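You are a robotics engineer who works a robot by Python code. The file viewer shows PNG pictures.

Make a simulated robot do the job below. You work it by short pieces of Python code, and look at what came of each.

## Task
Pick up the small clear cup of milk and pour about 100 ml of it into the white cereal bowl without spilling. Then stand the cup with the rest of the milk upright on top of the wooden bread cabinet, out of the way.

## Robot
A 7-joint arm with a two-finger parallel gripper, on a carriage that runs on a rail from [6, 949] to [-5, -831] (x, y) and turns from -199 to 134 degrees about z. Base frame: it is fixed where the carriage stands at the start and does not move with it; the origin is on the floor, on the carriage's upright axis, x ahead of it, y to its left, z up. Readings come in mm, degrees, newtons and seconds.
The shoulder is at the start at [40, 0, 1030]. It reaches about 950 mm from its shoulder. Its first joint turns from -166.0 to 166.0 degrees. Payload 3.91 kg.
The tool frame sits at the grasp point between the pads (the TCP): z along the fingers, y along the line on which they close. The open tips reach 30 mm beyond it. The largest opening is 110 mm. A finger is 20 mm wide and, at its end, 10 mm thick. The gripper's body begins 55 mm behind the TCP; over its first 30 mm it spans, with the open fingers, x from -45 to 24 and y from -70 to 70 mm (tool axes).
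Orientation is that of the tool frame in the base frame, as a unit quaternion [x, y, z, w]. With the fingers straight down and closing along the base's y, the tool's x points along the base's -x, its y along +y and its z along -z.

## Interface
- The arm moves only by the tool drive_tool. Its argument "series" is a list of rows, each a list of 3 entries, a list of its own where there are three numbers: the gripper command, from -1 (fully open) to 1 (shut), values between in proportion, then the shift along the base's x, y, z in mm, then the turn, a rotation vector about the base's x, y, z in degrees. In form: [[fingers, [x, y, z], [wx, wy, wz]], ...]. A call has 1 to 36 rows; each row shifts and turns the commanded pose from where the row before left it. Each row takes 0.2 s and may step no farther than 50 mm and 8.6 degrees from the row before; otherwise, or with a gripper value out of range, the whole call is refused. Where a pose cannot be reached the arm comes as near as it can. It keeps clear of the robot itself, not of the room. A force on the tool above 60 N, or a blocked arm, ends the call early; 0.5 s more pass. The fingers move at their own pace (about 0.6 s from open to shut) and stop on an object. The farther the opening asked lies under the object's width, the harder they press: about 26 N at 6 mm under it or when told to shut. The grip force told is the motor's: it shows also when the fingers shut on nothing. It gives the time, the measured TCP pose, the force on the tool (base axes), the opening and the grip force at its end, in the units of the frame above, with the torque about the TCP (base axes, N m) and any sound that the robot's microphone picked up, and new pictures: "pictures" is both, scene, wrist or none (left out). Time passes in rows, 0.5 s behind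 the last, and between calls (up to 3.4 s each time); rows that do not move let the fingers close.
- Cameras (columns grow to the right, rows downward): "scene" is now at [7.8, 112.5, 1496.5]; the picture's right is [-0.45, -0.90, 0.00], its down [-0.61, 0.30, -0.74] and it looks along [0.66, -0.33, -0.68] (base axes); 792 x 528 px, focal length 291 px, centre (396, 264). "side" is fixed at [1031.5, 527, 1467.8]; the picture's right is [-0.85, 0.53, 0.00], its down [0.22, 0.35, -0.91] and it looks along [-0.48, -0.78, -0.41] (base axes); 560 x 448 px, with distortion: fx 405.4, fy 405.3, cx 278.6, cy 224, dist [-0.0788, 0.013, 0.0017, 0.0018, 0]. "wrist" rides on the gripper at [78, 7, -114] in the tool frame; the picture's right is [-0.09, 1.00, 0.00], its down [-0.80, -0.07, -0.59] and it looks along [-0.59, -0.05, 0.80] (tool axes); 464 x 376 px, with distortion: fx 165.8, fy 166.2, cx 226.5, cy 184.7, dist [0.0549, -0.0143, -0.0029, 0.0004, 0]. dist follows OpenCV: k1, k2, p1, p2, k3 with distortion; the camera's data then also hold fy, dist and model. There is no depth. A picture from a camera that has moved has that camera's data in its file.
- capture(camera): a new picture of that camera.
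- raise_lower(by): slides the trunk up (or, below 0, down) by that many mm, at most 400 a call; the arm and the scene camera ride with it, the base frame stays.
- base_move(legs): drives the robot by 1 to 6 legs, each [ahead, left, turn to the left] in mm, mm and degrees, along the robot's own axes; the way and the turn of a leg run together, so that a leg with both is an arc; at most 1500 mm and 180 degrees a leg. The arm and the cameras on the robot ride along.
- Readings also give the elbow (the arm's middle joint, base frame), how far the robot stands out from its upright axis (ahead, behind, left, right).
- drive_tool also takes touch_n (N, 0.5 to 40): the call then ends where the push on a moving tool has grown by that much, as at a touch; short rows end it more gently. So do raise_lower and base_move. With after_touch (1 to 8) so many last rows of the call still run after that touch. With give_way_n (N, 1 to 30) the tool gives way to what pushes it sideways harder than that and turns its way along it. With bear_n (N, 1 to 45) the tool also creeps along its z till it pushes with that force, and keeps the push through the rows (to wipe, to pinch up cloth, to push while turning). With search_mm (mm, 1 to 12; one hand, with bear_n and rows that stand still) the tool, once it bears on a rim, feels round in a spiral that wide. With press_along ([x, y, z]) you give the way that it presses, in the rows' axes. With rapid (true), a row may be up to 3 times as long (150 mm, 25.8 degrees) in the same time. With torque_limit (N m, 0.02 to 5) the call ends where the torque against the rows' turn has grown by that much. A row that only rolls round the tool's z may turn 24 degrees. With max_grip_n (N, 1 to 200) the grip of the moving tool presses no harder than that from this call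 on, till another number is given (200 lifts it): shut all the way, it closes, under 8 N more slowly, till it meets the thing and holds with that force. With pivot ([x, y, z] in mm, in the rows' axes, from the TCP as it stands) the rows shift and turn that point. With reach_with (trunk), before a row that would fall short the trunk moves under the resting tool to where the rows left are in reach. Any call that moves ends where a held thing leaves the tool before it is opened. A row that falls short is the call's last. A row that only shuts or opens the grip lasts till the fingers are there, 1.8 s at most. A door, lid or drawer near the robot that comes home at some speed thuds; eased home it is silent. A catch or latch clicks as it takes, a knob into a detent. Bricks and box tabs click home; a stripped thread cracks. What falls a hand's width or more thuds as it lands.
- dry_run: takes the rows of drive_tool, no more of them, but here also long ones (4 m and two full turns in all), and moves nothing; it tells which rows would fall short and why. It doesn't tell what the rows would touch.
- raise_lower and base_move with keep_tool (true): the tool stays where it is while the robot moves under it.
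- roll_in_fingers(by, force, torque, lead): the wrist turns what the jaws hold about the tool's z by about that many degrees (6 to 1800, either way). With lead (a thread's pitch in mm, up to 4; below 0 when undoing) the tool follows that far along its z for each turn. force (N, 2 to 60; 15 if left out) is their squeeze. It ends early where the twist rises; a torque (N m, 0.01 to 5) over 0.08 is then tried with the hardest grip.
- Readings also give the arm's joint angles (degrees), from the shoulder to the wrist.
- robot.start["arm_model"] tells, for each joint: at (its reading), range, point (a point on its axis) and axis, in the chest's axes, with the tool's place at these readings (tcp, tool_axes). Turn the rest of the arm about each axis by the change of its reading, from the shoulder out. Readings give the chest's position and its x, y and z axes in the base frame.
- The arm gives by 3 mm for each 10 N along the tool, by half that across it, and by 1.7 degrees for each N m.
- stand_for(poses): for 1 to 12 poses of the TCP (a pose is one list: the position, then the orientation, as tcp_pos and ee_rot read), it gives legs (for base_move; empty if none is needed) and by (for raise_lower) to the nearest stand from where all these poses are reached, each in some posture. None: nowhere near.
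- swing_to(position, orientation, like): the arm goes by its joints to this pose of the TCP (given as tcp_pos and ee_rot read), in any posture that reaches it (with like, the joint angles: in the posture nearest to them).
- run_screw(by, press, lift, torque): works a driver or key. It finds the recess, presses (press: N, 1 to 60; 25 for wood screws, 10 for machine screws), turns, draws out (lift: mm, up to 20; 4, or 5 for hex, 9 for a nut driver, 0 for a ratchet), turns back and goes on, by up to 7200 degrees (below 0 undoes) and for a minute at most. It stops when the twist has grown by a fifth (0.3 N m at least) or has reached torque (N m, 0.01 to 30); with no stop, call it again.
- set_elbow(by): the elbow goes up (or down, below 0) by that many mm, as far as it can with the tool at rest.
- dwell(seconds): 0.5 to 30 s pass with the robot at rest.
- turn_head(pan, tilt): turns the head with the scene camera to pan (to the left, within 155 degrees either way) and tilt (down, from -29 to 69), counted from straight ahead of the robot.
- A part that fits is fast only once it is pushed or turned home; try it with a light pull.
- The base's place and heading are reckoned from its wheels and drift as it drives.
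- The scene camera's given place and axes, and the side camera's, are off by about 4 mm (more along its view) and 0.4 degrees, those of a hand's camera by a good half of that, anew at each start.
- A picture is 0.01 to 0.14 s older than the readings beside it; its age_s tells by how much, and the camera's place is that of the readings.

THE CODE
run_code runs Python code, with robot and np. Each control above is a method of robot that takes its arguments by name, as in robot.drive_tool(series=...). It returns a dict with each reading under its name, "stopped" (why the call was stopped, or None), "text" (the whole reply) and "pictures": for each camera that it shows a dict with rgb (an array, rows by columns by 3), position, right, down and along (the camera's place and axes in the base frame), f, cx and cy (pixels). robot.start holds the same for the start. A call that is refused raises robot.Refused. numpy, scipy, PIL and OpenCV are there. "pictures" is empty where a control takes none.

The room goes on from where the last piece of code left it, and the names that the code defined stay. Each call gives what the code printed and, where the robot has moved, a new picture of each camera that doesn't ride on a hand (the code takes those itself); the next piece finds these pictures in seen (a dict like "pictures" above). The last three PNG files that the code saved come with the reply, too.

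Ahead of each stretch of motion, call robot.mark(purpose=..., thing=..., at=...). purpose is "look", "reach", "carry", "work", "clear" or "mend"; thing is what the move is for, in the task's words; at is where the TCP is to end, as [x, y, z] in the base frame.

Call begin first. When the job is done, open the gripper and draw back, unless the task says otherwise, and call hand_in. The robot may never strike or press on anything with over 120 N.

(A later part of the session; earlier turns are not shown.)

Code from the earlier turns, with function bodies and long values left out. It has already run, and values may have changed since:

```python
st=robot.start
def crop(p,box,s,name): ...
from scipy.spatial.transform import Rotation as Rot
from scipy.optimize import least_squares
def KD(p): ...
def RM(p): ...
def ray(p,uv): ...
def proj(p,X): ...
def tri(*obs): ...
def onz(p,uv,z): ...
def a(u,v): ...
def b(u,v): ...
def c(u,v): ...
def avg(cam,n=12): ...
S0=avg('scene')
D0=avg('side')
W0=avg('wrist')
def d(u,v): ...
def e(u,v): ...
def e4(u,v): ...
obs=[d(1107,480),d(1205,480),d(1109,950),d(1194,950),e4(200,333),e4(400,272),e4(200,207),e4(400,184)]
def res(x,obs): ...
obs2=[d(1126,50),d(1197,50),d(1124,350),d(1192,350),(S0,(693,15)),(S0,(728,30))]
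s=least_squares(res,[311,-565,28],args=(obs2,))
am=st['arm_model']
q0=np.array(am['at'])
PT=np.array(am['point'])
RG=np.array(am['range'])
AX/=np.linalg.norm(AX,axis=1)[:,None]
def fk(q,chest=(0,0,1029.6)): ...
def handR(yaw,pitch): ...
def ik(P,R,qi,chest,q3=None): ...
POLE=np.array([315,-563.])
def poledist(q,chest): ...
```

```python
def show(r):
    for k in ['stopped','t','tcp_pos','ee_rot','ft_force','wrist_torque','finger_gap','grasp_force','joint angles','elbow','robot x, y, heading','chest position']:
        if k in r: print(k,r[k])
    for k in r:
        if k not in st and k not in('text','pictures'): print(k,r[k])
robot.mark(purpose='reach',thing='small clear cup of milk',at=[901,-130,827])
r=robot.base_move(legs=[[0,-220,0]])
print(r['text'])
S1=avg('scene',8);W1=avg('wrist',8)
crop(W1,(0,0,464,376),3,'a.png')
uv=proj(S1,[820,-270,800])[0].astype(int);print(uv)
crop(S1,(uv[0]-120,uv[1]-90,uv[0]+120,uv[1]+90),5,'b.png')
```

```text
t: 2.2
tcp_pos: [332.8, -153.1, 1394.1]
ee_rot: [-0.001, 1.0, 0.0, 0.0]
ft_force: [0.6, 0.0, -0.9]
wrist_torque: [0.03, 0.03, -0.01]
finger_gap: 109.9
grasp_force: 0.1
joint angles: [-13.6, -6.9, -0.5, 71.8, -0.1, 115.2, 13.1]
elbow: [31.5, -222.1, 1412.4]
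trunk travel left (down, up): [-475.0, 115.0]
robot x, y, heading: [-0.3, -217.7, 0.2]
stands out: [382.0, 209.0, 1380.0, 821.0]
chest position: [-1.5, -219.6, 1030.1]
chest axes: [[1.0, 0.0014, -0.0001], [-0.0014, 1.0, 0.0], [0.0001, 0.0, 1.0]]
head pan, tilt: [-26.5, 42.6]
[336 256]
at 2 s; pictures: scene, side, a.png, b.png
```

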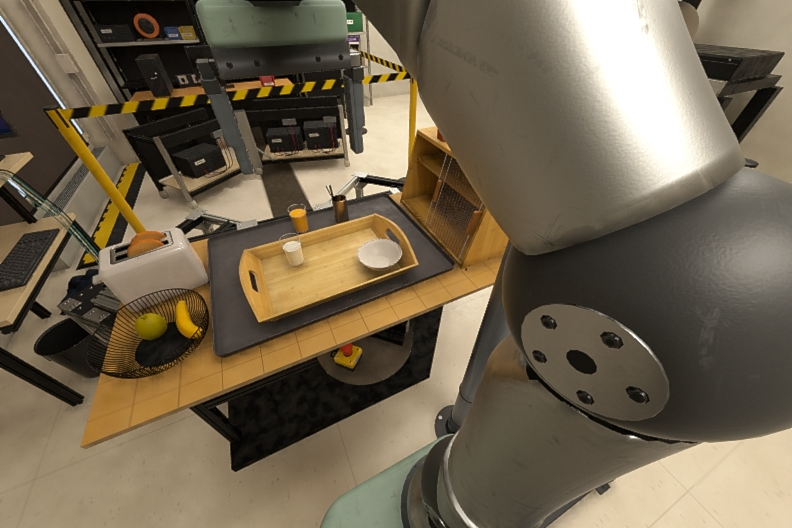

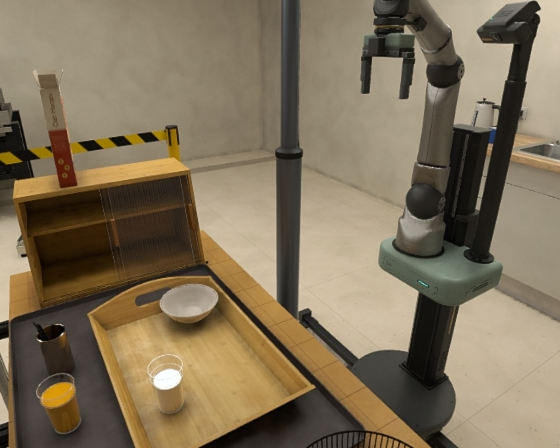

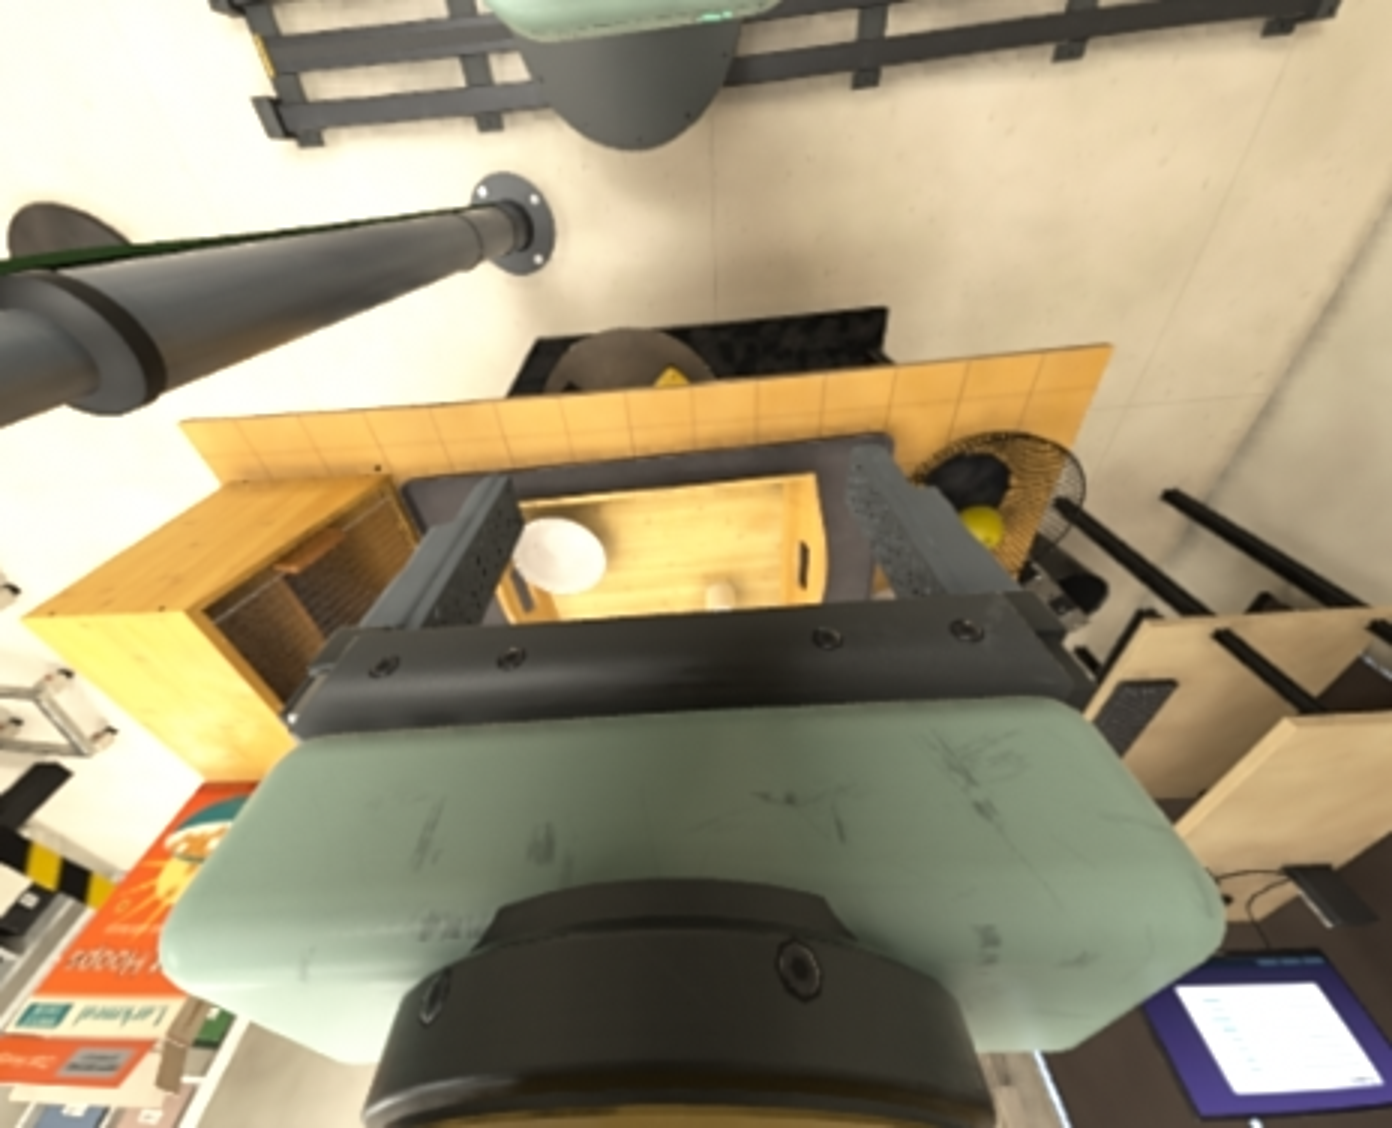

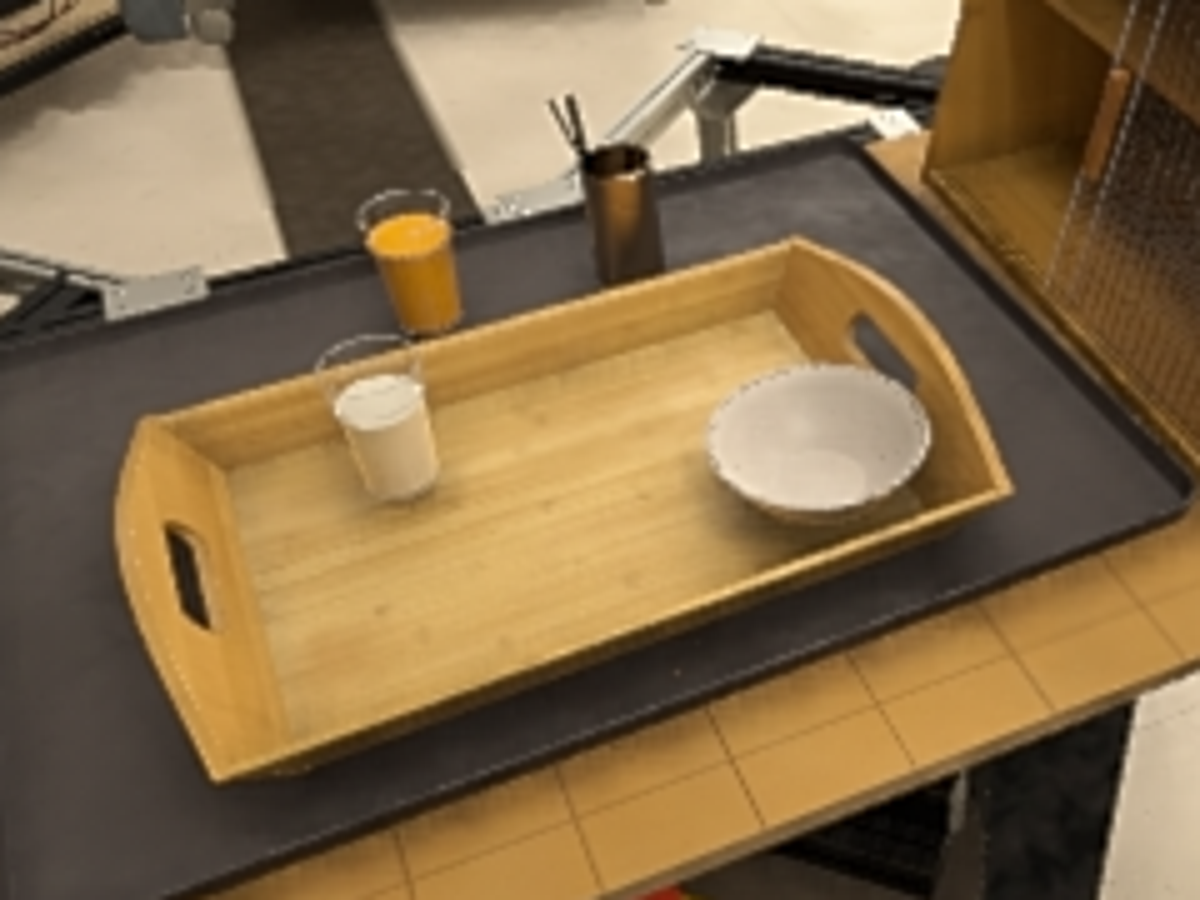

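```python
def a1(u,v): return (S1,(216+(u+.5)/5-.5,166+(v+.5)/5-.5))
def w1(u,v): return (W1,((u+.5)/3-.5,(v+.5)/3-.5))
print('cab',tri(d(761,480),w1(189,611)),tri(d(695,430),w1(22,617)))
print('tray',tri(a1(1013,491),b(843,113),a(896,534)),tri(a1(216,784),a(213,787),w1(814,474)),tri(a1(795,237),b(351,265),a(645,311)))
print('milk',tri(a1(380,403),a(297,452),b(669,525)))
def fitcircle(obs,x0):
    def f(x): return [np.linalg.norm(onz(*o,x[2])[:2]-x[:2])-x[3] for o in obs]
    s=least_squares(f,x0);return s.x,np.std(s.fun)
def fitz(obs,z,x0):
    def f(x): return [np.linalg.norm(onz(*o,z)[:2]-x[:2])-x[2] for o in obs]
    s=least_squares(f,x0);return s.x,np.std(s.fun)
ob1=[a1(707,445),a1(740,389),a1(825,364),a1(900,384),a1(931,432),a1(900,483),a1(815,513),a1(735,490)]
ob2=[b(639,220),b(680,166),b(775,143),b(845,160),b(874,198),b(830,253),b(735,277),b(665,261)]
print('bowl',fitcircle(ob1+ob2,[750,-408,812,80]),fitz(ob1,812,[750,-408,80]),fitz(ob2,812,[750,-408,80]))
def b2(u,v): return (D0,(135+(u+.5)/14-.5,345+(v+.5)/14-.5))
print('rim',fitz([b2(180,345),b2(250,215),b2(385,146),b2(480,132),b2(580,160),b2(664,265),b2(648,325),b2(480,470),b2(360,483),b2(212,418)],869,[901,-130,35]))
print('milk',fitz([b2(258,510),b2(340,388),b2(490,334),b2(600,368),b2(652,450),b2(590,555),b2(420,630),b2(310,600)],836,[901,-130,35]))
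print('bot',fitz([b2(340,880),b2(400,942),b2(480,960),b2(580,935),b2(660,860),b2(686,790)],763,[901,-130,35]))
CH=np.array(r['chest position']);qn=np.array(r['joint angles'])
YAW,PIT=-22,18
Rg=handR(YAW,PIT);CUP=np.array([901,-130,827.])
Ppre=CUP-Rg[:,2]*100
for q3 in (0,20,40,-20):
    qp,er=ik(Ppre,Rg,np.array([0,60,q3,70,-110,40,-60]),CH,q3=q3);print(q3,qp,er,fk(qp,CH)[2][[3,5]].ravel())
    q,er=ik(CUP,Rg,qp,CH,q3=q3);print('   ',q,er,fk(q,CH)[2][[3,5]].ravel())
    q,er=ik(np.array([675,-805,1150.]),handR(-75,PIT),q,CH,q3=q3);print('   ',q,er,poledist(q,CH))
```

```text
cab (array([ 599.6, -729.6, 1084.4]), [0.1, 0.1]) (array([ 594. , -917.7, 1084. ]), [0.8, 0.8])
tray (array([ 643. , -508.3,  806.8]), [2.5, 3.9, 1.5]) (array([633.4,  24.9, 806.4]), [1.9, 1.2, 3.0]) (array([1009.5, -501. ,  805.9]), [2.7, 3.5, 0.9])
milk (array([ 901.5, -130.6,  835.4]), [2.0, 2.4, 4.0])
bowl (array([ 751.2, -408.1,  815.5,   81.3]), np.float64(2.4746479905437457)) (array([ 756.7, -412.1,   81.9]), np.float64(1.2993395992048646)) (array([ 748. , -410.2,   81.4]), np.float64(0.9067178134191932))
rim (array([ 900.1, -126.9,   35.1]), np.float64(0.7032256995202745))
milk (array([ 900.3, -125.3,   28.7]), np.float64(0.5825645114374697))
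bot (array([ 900.2, -127.2,   26.6]), np.float64(0.3191465097437561))
0 [ -18.5   63.8    0.    74.4 -118.3   44.5  -38.1] 0.00012279001325308383 [ 377.6 -106.2 1164.3  632.1  -21.3  921.3]
    [ -13.4   79.9    0.    43.9 -107.6   35.3  -56.4] 0.0003662138626208768 [ 408.9 -131.2 1059.3  720.2  -56.9  890.4]
    [  34.1   59.5    0.    32.8  -65.8   43.  -106.6] 0.0006183741448395647 (129, 1211)
20 [  -6.7   65.6   20.    74.4 -127.5   54.1  -46.3] 0.00011035765151994314 [ 395.4 -164.8 1154.5  632.1  -21.3  921.3]
    [  -6.1   81.2   20.    43.9 -122.2   42.3  -61.6] 0.00029486538751655195 [ 415.9 -166.  1053.2  720.2  -56.9  890.4]
    [  39.7   60.4   20.    32.8  -84.2   48.  -104.7] 0.00043717298903751833 (108, 1208)
40 [   4.1   71.5   40.    74.4 -138.    63.1  -56. ] 0.00011882881686546711 [ 408.8 -222.  1123.5  632.1  -21.3  921.3]
    [   0.4   84.9   40.    43.9 -136.3   48.4  -68.6] 0.00026032509186547405 [ 419.7 -197.8 1034.9  720.3  -56.9  890.4]
    [  44.6   62.9   40.    32.8 -101.6   53.3 -105.1] 0.0002836168964604188 (88, 1198)
-20 [ -30.3   65.6  -20.    74.4 -109.5   34.1  -30.9] 0.0001550273375720508 [ 356.6  -48.8 1154.5  632.1  -21.3  921.3]
    [-20.7  81.2 -20.   43.9 -90.9  27.7 -54.1] 0.0005197259491562891 [ 399.4  -96.9 1053.1  720.2  -56.9  890.4]
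    [  28.5   60.4  -20.    32.8  -45.3   38.8 -111.1] 0.0007656130653276209 (151, 1208)
at 2 s; pictures: none, as the robot has not moved
```

```python
from scipy.spatial.transform import Slerp
qp,er=ik(Ppre,Rg,np.array([0,60,-20,70,-110,40,-60]),CH,q3=-20)
for t in np.linspace(0,1,9):
    p,R,pts=fk(qn+(qp-qn)*t,CH);print(p,pts[5],np.linalg.norm(np.cross(p-Ppre,(Ppre-r['tcp_pos'])/np.linalg.norm(Ppre-r['tcp_pos']))).round())
BOWL=np.array([751,-408,814.])
def pourpose(yaw,th,lip,hrim=43,R=35):
    y=np.radians(yaw);h=np.array([np.cos(y),np.sin(y),0]);rt=np.array([np.sin(y),-np.cos(y),0])
    T=Rot.from_rotvec(h*np.radians(th)).as_matrix()
    return lip-T@(rt*R+[0,0,hrim]),T@handR(yaw,PIT)
for yaw in (-50,-70):
    q=qp.copy();print('yaw',yaw)
    y=np.radians(yaw);rt=np.array([np.sin(y),-np.cos(y),0])
    way=[(Ppre,Rg),(CUP,Rg),(CUP+[0,0,60],Rg)]+[pourpose(yaw,th,BOWL-rt*25+[0,0,z]) for th,z in((0,125),(25,90),(45,62),(60,50),(72,45),(45,62),(0,125))]+[(np.array([760,-560,1200.]),handR(-72,PIT)),(np.array([675,-805,1180.]),handR(-72,PIT)),(np.array([675,-805,1148.]),handR(-72,PIT))]
    for (P1,R1),(P2,R2) in zip(way[:-1],way[1:]):
        sl=Slerp([0,1],Rot.from_matrix([R1,R2]))
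        for t in np.linspace(0,1,8)[1:]:
            q,er=ik(P1+(P2-P1)*t,sl(t).as_matrix(),q,CH)
        print(P2,q,round(er,1),poledist(q,CH),fk(q,CH)[2][[3,5]].ravel())
```

```text
[ 332.3 -151.9 1393.8] [ 332.6 -151.7 1598.8] 1.0
[ 428.4 -179.  1342.8] [ 417.1 -132.9 1542.2] 50.0
[ 513.7 -205.7 1292.5] [ 490.1 -111.2 1472.9] 96.0
[ 591.1 -224.1 1244.8] [ 549.9  -88.4 1392.9] 132.0
[ 662.4 -227.1 1196.4] [ 595.4  -66.5 1304.7] 154.0
[ 726.5 -211.2 1140. ] [ 626.1  -47.2 1210.8] 156.0
[ 778.3 -178.  1067.2] [ 641.9  -32.2 1113.9] 133.0
[ 809.8 -135.   972.9] [ 643.6  -23.2 1016.5] 82.0
[812.8 -94.4 857.9] [632.1 -21.3 921.3] 0.0
yaw -50
[ 901. -130.  827.] [-19.   80.7 -15.1  43.9 -95.3  29.6 -54.3] 0.0 (413, 1050) [ 401.9 -105.1 1055.8  720.2  -56.9  890.4]
[ 901. -130.  887.] [-19.1  73.5 -14.1  48.7 -93.5  29.  -58.6] 0.0 (413, 1071) [ 395.7 -105.8 1103.   720.2  -56.9  950.4]
[ 797.  -369.4  896. ] [-12.6  62.7 -21.8  73.8 -92.5  37.4 -43.5] 0.0 (390, 1125) [ 386.8 -156.  1173.3  671.7 -220.1  959.4]
[ 808.4 -359.9  879.8] [ -12.2   64.   -21.7   75.6 -108.6   34.8   -4.8] 0.0 (388, 1121) [ 390.3 -158.1 1165.4  662.5 -227.7  937.2]
[ 812.4 -356.5  870.3] [  -9.2   64.6  -17.5   77.3 -123.9   39.4   25.3] 0.0 (378, 1122) [ 394.3 -173.2 1160.7  652.8 -235.9  915.1]
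[ 812.1 -356.7  872.8] [  -6.5   64.4  -13.7   78.9 -132.9   44.9   44.2] 0.0 (367, 1127) [ 395.7 -188.1 1161.4  644.7 -242.7  904.5]
[ 809.8 -358.7  879. ] [  -4.3   64.   -10.9   80.2 -138.4   49.8   57.7] 0.0 (359, 1133) [ 395.9 -200.1 1163.1  638.3 -248.1  898.6]
[ 812.4 -356.5  870.3] [  -9.2   64.6  -17.4   77.3 -124.    39.4   25.2] 0.0 (378, 1122) [ 394.4 -173.7 1160.9  652.8 -235.9  915.1]
[ 797.  -369.4  896. ] [-11.5  62.3 -19.8  73.8 -93.9  38.5 -43.6] 0.0 (386, 1127) [ 387.  -161.8 1175.2  671.7 -220.1  959.4]
[ 760. -560. 1200.] [  9.9  50.9  -8.8  41.9 -63.2  57.2 -99.1] 0.0 (283, 1250) [ 351.  -280.3 1241.   699.8 -374.6 1263.4]
[ 675. -805. 1180.] [  33.8   58.    -3.6   31.1  -57.2   40.5 -114.1] 0.0 (128, 1227) [ 321.6 -411.8 1199.6  614.8 -619.6 1243.4]
[ 675. -805. 1148.] [  32.5   57.2   -7.1   37.8  -60.2   36.8 -106.6] 0.0 (133, 1223) [ 322.7 -405.9 1204.4  614.8 -619.6 1211.4]
yaw -70
[ 901. -130.  827.] [-19.   80.7 -15.1  43.9 -95.3  29.6 -54.3] 0.0 (413, 1050) [ 401.9 -105.1 1055.8  720.2  -56.9  890.4]
[ 901. -130.  887.] [-19.1  73.5 -14.1  48.7 -93.5  29.  -58.6] 0.0 (413, 1071) [ 395.7 -105.8 1103.   720.2  -56.9  950.4]
[ 807.4 -387.5  896. ] [ -6.2  72.7 -12.5  48.4 -71.6  60.2 -65.2] 0.0 (367, 1087) [ 411.  -187.1 1107.7  740.7 -204.3  959.4]
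[ 821.4 -382.4  879.8] [ -8.2  73.2 -16.8  52.4 -76.   51.6 -33.9] 0.0 (374, 1083) [ 410.5 -177.4 1105.4  729.6 -208.3  937.3]
[ 826.3 -380.6  870.3] [-10.6  74.2 -22.1  56.1 -81.8  46.7  -5.4] 0.0 (383, 1079) [ 409.9 -164.3 1099.6  717.6 -212.7  915.1]
[ 825.9 -380.7  872.8] [-12.8  74.7 -26.2  59.2 -86.9  44.9  16.7] 0.0 (390, 1076) [ 408.4 -152.8 1097.8  707.7 -216.3  904.5]
[ 823.1 -381.8  879. ] [-14.4  74.9 -29.2  61.6 -91.   45.   34.2] 0.0 (396, 1074) [ 406.7 -143.9 1097.3  699.8 -219.2  898.6]
[ 826.3 -380.6  870.3] [-10.6  74.2 -21.9  56.1 -82.   46.8  -5.4] 0.0 (382, 1079) [ 409.9 -164.7 1099.8  717.6 -212.7  915.1]
[ 807.4 -387.5  896. ] [ -6.1  72.7 -12.2  48.4 -71.8  60.3 -65.1] 0.0 (367, 1087) [ 411.  -187.7 1107.8  740.7 -204.3  959.4]
[ 760. -560. 1200.] [ 10.3  50.8  -7.8  41.9 -64.1  57.5 -98.9] 0.0 (282, 1250) [ 350.6 -281.7 1241.2  699.8 -374.6 1263.4]
[ 675. -805. 1180.] [  34.    58.    -2.7   31.1  -58.1   40.7 -113.9] 0.0 (127, 1227) [ 321.1 -412.6 1199.6  614.8 -619.6 1243.4]
[ 675. -805. 1148.] [  32.8   57.2   -6.1   37.8  -61.1   37.1 -106.4] 0.0 (132, 1223) [ 322.  -406.9 1204.5  614.8 -619.6 1211.4]
at 2 s; pictures: none, as the robot has not moved
```

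```python
robot.mark(purpose='reach',thing='small clear cup of milk',at=CUP.tolist())
r=robot.swing_to(position=Ppre.tolist(),orientation=Rot.from_matrix(Rg).as_quat().tolist(),like=qp.tolist())
show(r)
W2=avg('wrist',12)
print({a:b for a,b in W2.items() if a not in('rgb','f32')})
crop(W2,(0,0,464,376),3,'a.png')
```

```text
stopped None
t 5.7
tcp_pos [812.8, -94.3, 857.2]
ee_rot [0.792, -0.155, 0.579, 0.113]
ft_force [-0.5, -0.4, -0.4]
wrist_torque [0.01, 0.01, -0.01]
finger_gap 109.9
grasp_force 0.1
joint angles [-29.9, 65.5, -19.3, 74.5, -109.7, 35.0, -30.9]
elbow [360.0, -48.8, 1152.2]
robot x, y, heading [-0.3, -218.0, 0.2]
chest position [-1.5, -219.9, 1029.8]
{'position': array([731.7, -68.1, 967.3]), 'right': array([-0.4, -0.9, -0.1]), 'down': array([-0.7,  0.4, -0.6]), 'along': array([ 0.6, -0.2, -0.8]), 'f': 165.8, 'cx': 226.5, 'cy': 184.7, 'fy': 166.2, 'dist': array([ 0.1, -0. , -0. ,  0. ,  0. ]), 'model': 'radial', 'age_s': 0.03}
at 6 s; pictures: scene, side, a.png
```

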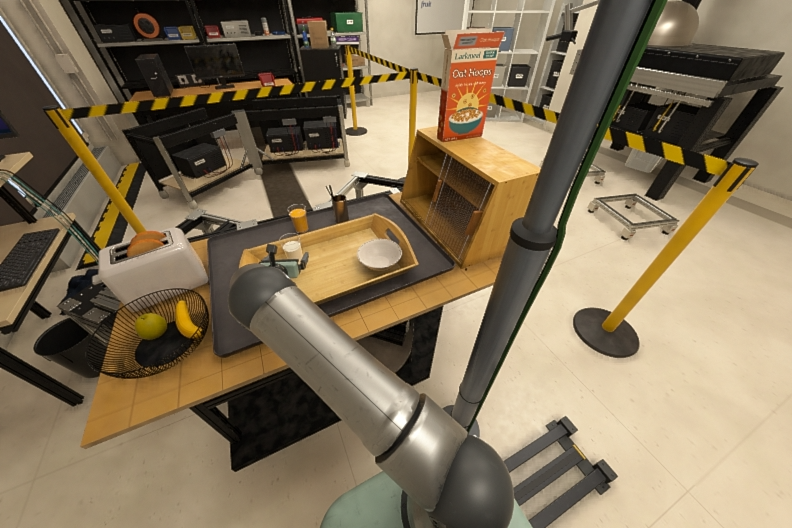

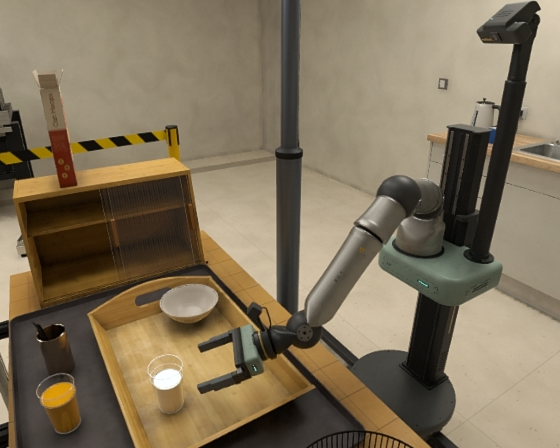

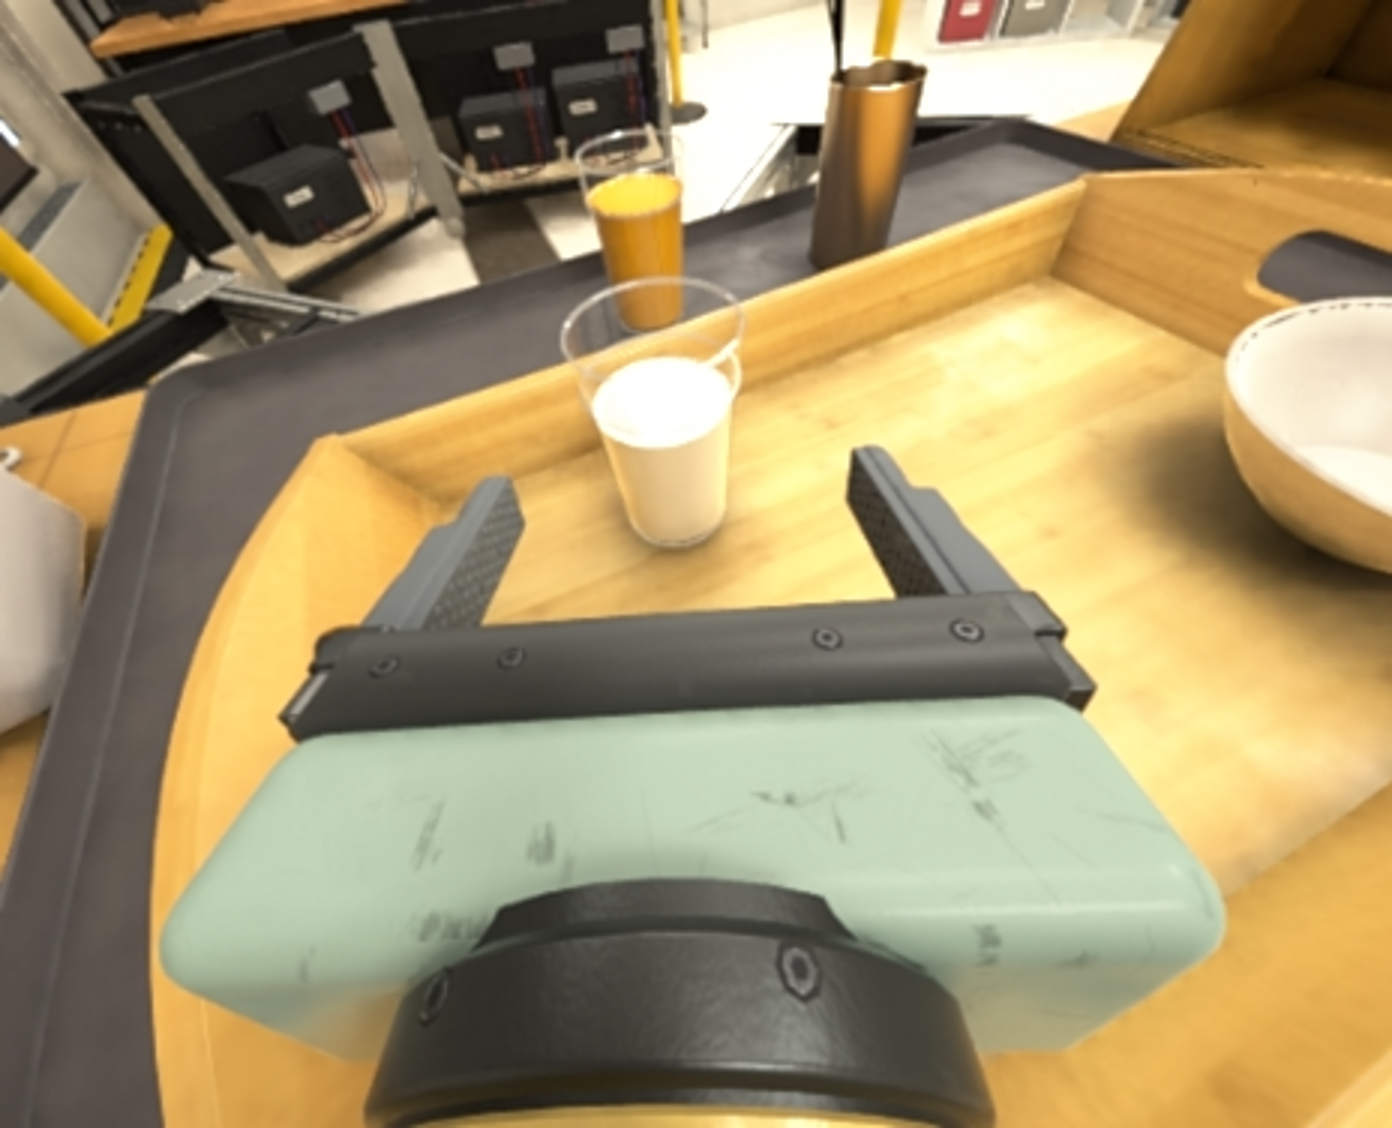

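```python
S2=avg('scene',8);D2=avg('side',8)
crop(W2,(175,82,260,192),11,'a.png')
crop(D2,(130,270,340,420),6,'b.png')
crop(W2,(130,130,340,230),6,'c.png')
P2=np.array(r['tcp_pos']);R2=Rot.from_quat(r['ee_rot']).as_matrix()
tips=np.array([[10,-55,30],[-10,-55,30],[10,55,30],[-10,55,30]])@R2.T+P2
print((proj(W2,tips)-[130,130]+.5)*6-.5);print((proj(D2,tips)-[130,270]+.5)*6-.5)
```

```text
[[236.6 165.1]
 [271.5 270.4]
 [936.2 107.6]
 [920.5 220.9]]
[[394.7 699.3]
 [418.7 739.3]
 [397.9 473. ]
 [419.2 511.3]]
at 6 s; pictures: a.png, b.png, c.png
```

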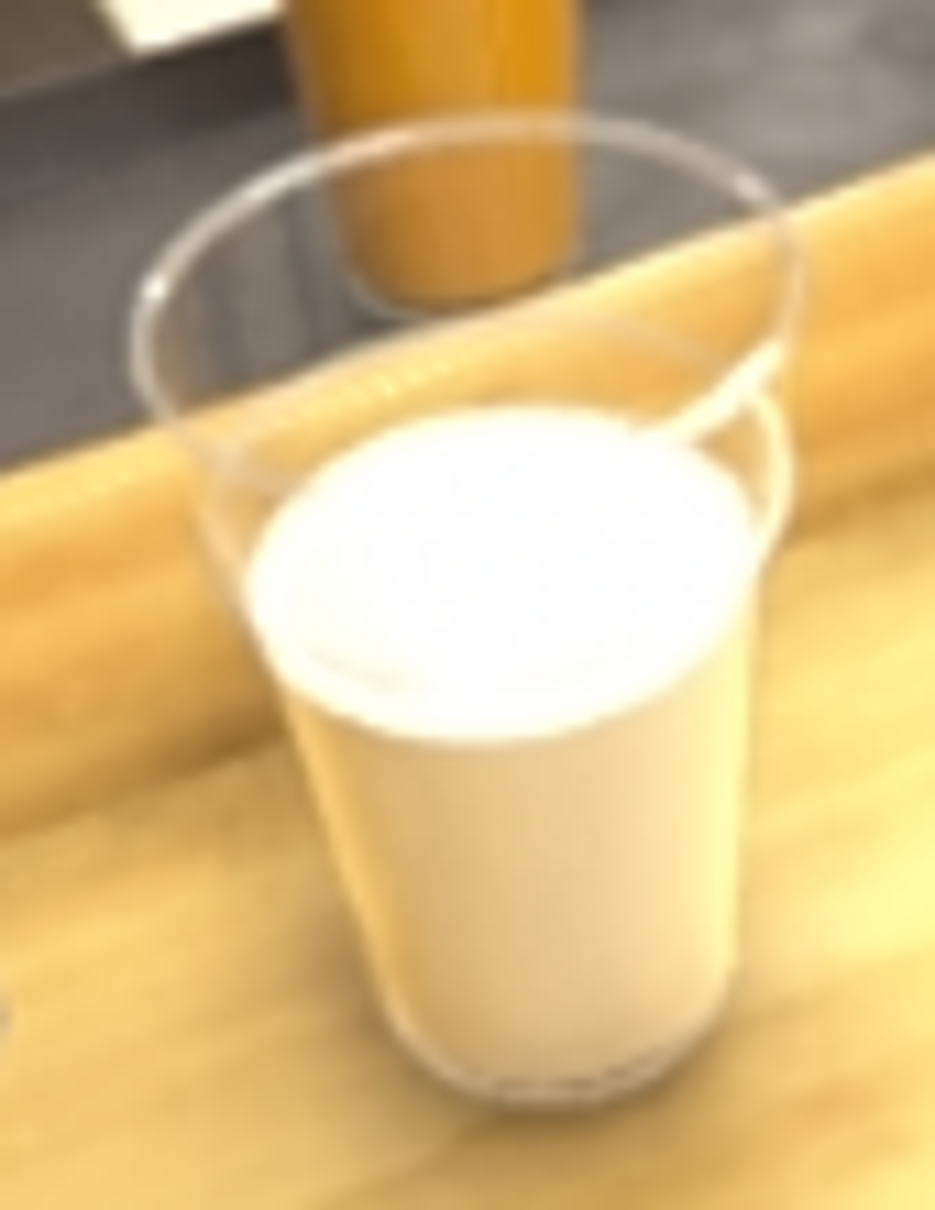

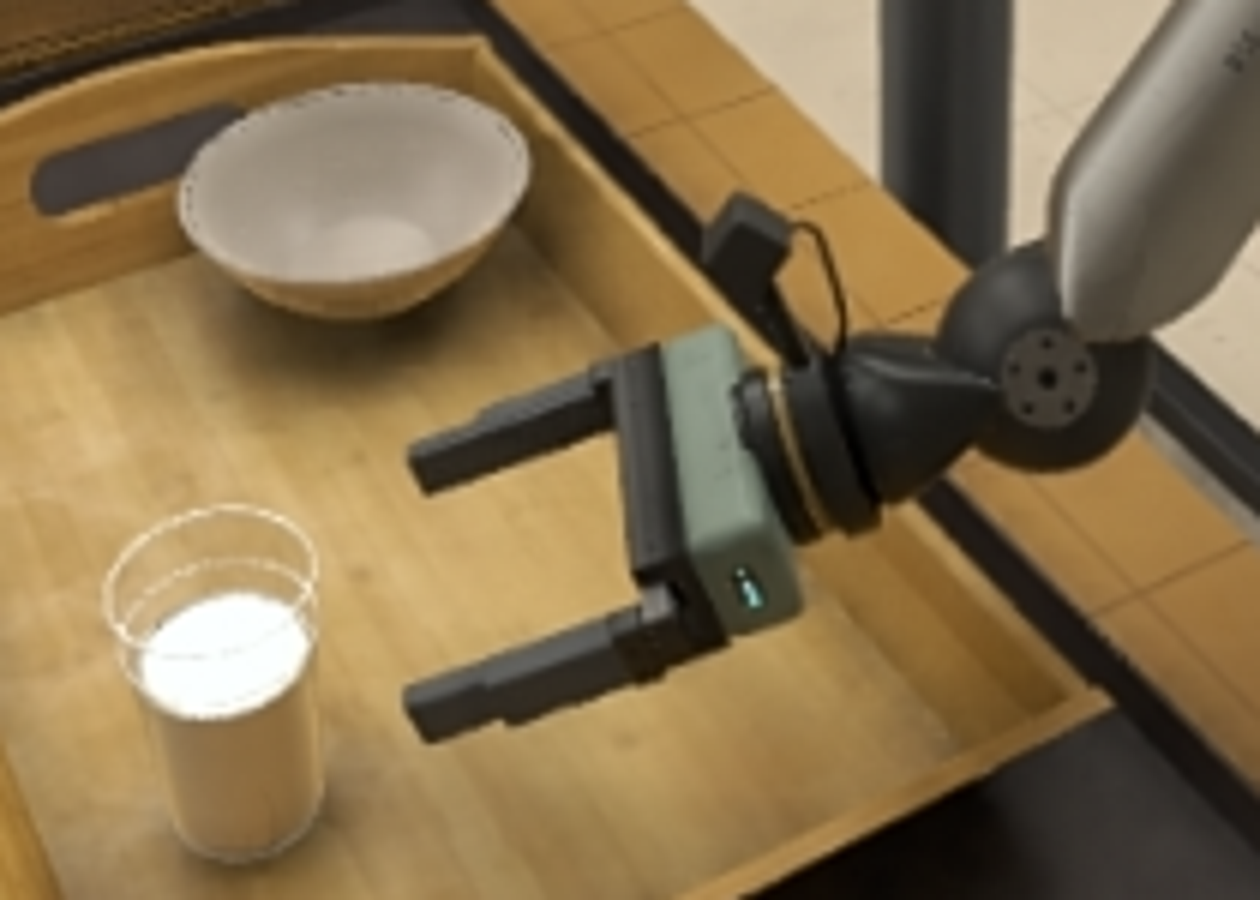

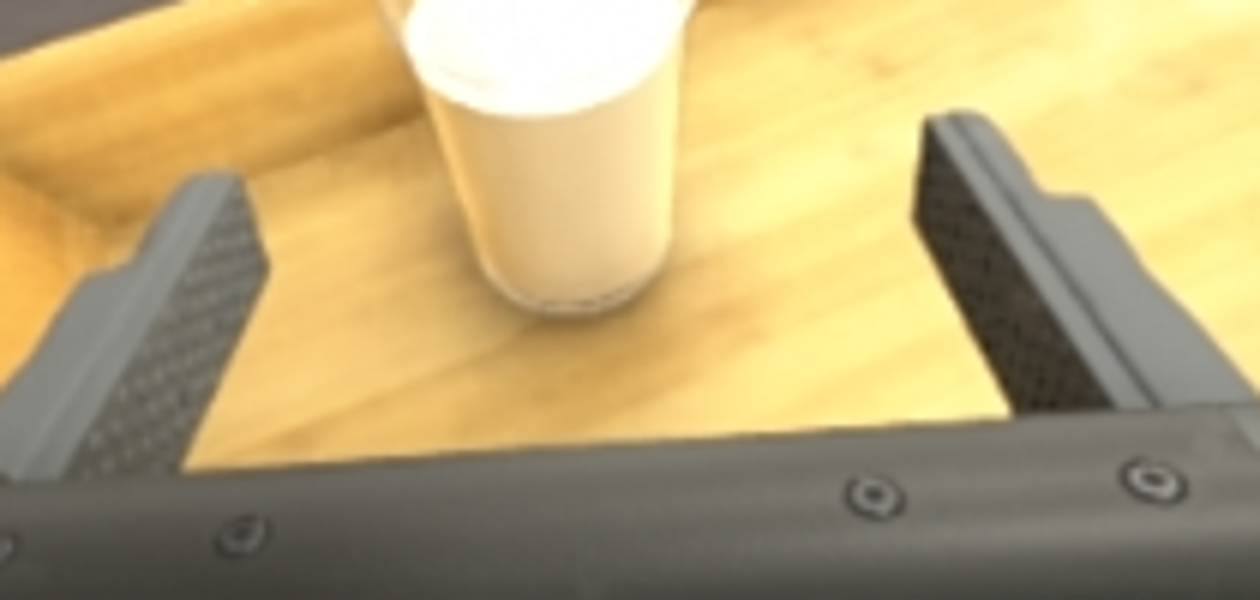

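```python
def w2(u,v): return (W2,(175+(u+.5)/11-.5,82+(v+.5)/11-.5))
def sh(o,dx,dy): return (o[0],(o[1][0]-dx,o[1][1]-dy))
Wrim=[w2(*p) for p in [(140,345),(153,290),(260,198),(385,141),(530,122),(650,137),(748,187),(797,270),(768,358),(690,428),(170,420)]]
Wmilk=[w2(*p) for p in [(247,595),(300,500),(400,430),(530,406),(630,424),(725,477),(755,540),(700,650),(600,718),(480,742),(350,718),(283,672)]]
Wbot=[w2(*p) for p in [(390,1005),(440,1070),(540,1102),(640,1080),(710,1025)]]
Drim=[b2(180,345),b2(250,215),b2(385,146),b2(480,132),b2(580,160),b2(664,265),b2(648,325),b2(480,470),b2(360,483),b2(212,418)]
Dmilk=[b2(258,510),b2(340,388),b2(490,334),b2(600,368),b2(652,450),b2(590,555),b2(420,630),b2(310,600)]
Dbot=[b2(340,880),b2(400,942),b2(480,960),b2(580,935),b2(660,860),b2(686,790)]
def f(x):
    o=[]
    for (W,D,z,rr) in((Wrim,Drim,x[2],x[3]),(Wmilk,Dmilk,x[4],x[5]),(Wbot,Dbot,x[6],x[7])):
        o+=[np.linalg.norm(onz(*q,z)[:2]-x[:2])-rr for q in W]
        o+=[.7*(np.linalg.norm(onz(*sh(q,x[8],x[9]),z)[:2]-x[:2])-rr) for q in D]
    return o+[(x[8]-1.6)*.7,(x[9]+2.6)*.7]
s=least_squares(f,[901,-130,869,35,836,29,763,26,1.6,-2.6]);print(s.x,np.std(s.fun));print(s.fun)
print('cup in tool',R2.T@(np.r_[s.x[:2],827]-P2))
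def W2p(u,v): return (W2,((u+.5)/3-.5,(v+.5)/3-.5))
print(tri(W2p(1085,175),sh(b(351,265),1.6,-2.6)),tri(W2p(1050,275),sh(b(426,329),1.6,-2.6)))
rr=robot.dwell(seconds=2);print(rr['text'])
```

```text
[ 906.6 -123.4  863.7   34.3  831.    29.8  758.8   26.1    2.2   -3.9] 0.7014590218708752
[-0.2 -0.2 -1.7 -0.3  0.2  0.2 -0.3 -0.2 -0.2 -0.1 -0.   0.2  1.   1.2  1.5  0.3  0.3 -0.3  0.5 -0.2 -0.6  0.8 -0.2  1.2  1.2  0.   0.2  0.2 -0.7
  0.5  0.9  0.6  0.4 -1.2 -2.  -1.1 -1.5 -0.3 -0.8  0.2 -0.7 -0.2 -0.4 -0.1 -0.2  0.1  0.4  0.2  0.4  0.3 -0.3  0.2  0.4 -0.9]
cup in tool [  0.9  -8.4 102.4]
(array([1014.4, -487.9,  802.7]), [0.9, 0.9]) (array([ 979.4, -450.4,  760.9]), [0.7, 0.7])
t: 7.7
tcp_pos: [812.8, -94.3, 857.2]
ee_rot: [0.792, -0.158, 0.579, 0.114]
ft_force: [-0.6, -0.8, -0.1]
mean force: [0.21, 0.07, 0.08]
wrist_torque: [0.01, 0.0, -0.03]
finger_gap: 109.9
grasp_force: 0.1
joint angles: [-29.9, 65.5, -19.2, 74.5, -109.7, 35.0, -30.9]
elbow: [360.0, -48.8, 1152.2]
trunk travel left (down, up): [-475.0, 115.0]
robot x, y, heading: [-0.3, -218.0, 0.2]
stands out: [868.0, 209.0, 1380.0, 821.0]
chest position: [-1.5, -219.9, 1029.8]
chest axes: [[1.0, 0.0014, 0.0], [-0.0014, 1.0, 0.0], [0.0, 0.0, 1.0]]
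head pan, tilt: [-26.5, 42.6]
at 8 s; pictures: scene, side
```

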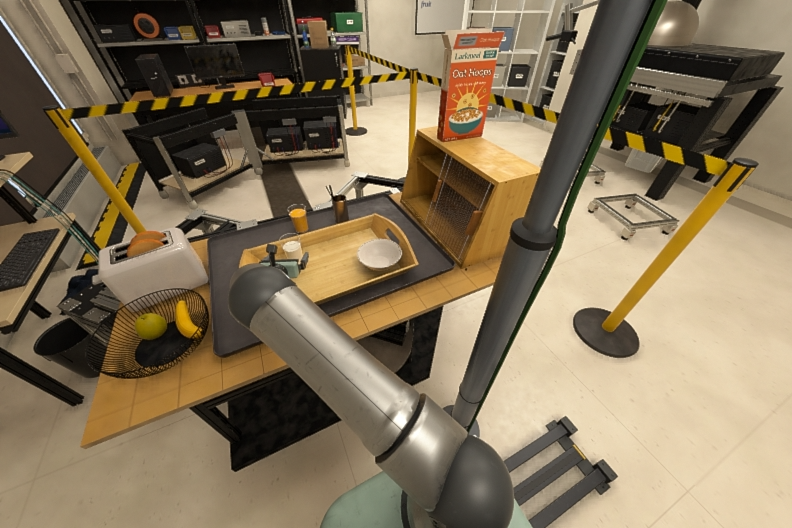

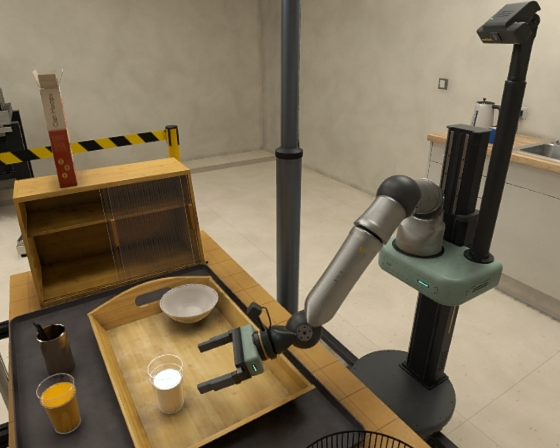

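```python
def rows_from(poses,g,start):
    out=[];P,R=start
    for i,(P1,R1) in enumerate(poses):
        gi=g[i] if hasattr(g,'__len__') else g
        out.append([float(gi),[float(v) for v in (P1-P)],[float(v) for v in np.degrees(Rot.from_matrix(R1@R.T).as_rotvec())]]);P,R=P1,R1
    return out
def ease(n): 
    t=np.arange(1,n+1)/n;return t**3*(10-15*t+6*t*t)
def ease2(n):
    t=np.arange(1,n+1)/n;return .5-.5*np.cos(np.pi*t)
cmd=(Ppre.copy(),Rg.copy())
G=np.array([903.5,-123.0,823.])
poses=[(cmd[0]+(G-cmd[0])*t,Rg) for t in ease2(7)]
rows=rows_from(poses,-1,cmd)
print(robot.dry_run(series=rows)['text'])
robot.mark(purpose='reach',thing='small clear cup of milk',at=G.tolist())
r=robot.drive_tool(series=rows,pictures='wrist');cmd=poses[-1];show(r)
W3=avg('wrist',12);D3=avg('side',6)
crop(W3,(120,40,350,230),6,'a.png')
crop(D3,(100,290,310,440),5,'b.png')
```

```text
every row is in reach
stopped None
t 9.5
tcp_pos [903.5, -122.6, 824.3]
ee_rot [0.793, -0.155, 0.578, 0.113]
ft_force [0.4, 0.7, -0.4]
wrist_torque [0.0, -0.01, -0.01]
finger_gap 109.9
grasp_force 0.1
joint angles [-19.1, 81.9, -14.5, 41.6, -93.6, 30.4, -56.4]
elbow [405.2, -104.1, 1046.8]
robot x, y, heading [-0.3, -218.0, 0.2]
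chest position [-1.5, -219.8, 1029.8]
joints allow a turn about the tool's z of [230.0, -110.0]
at 10 s; pictures: scene, side, a.png, b.png
```

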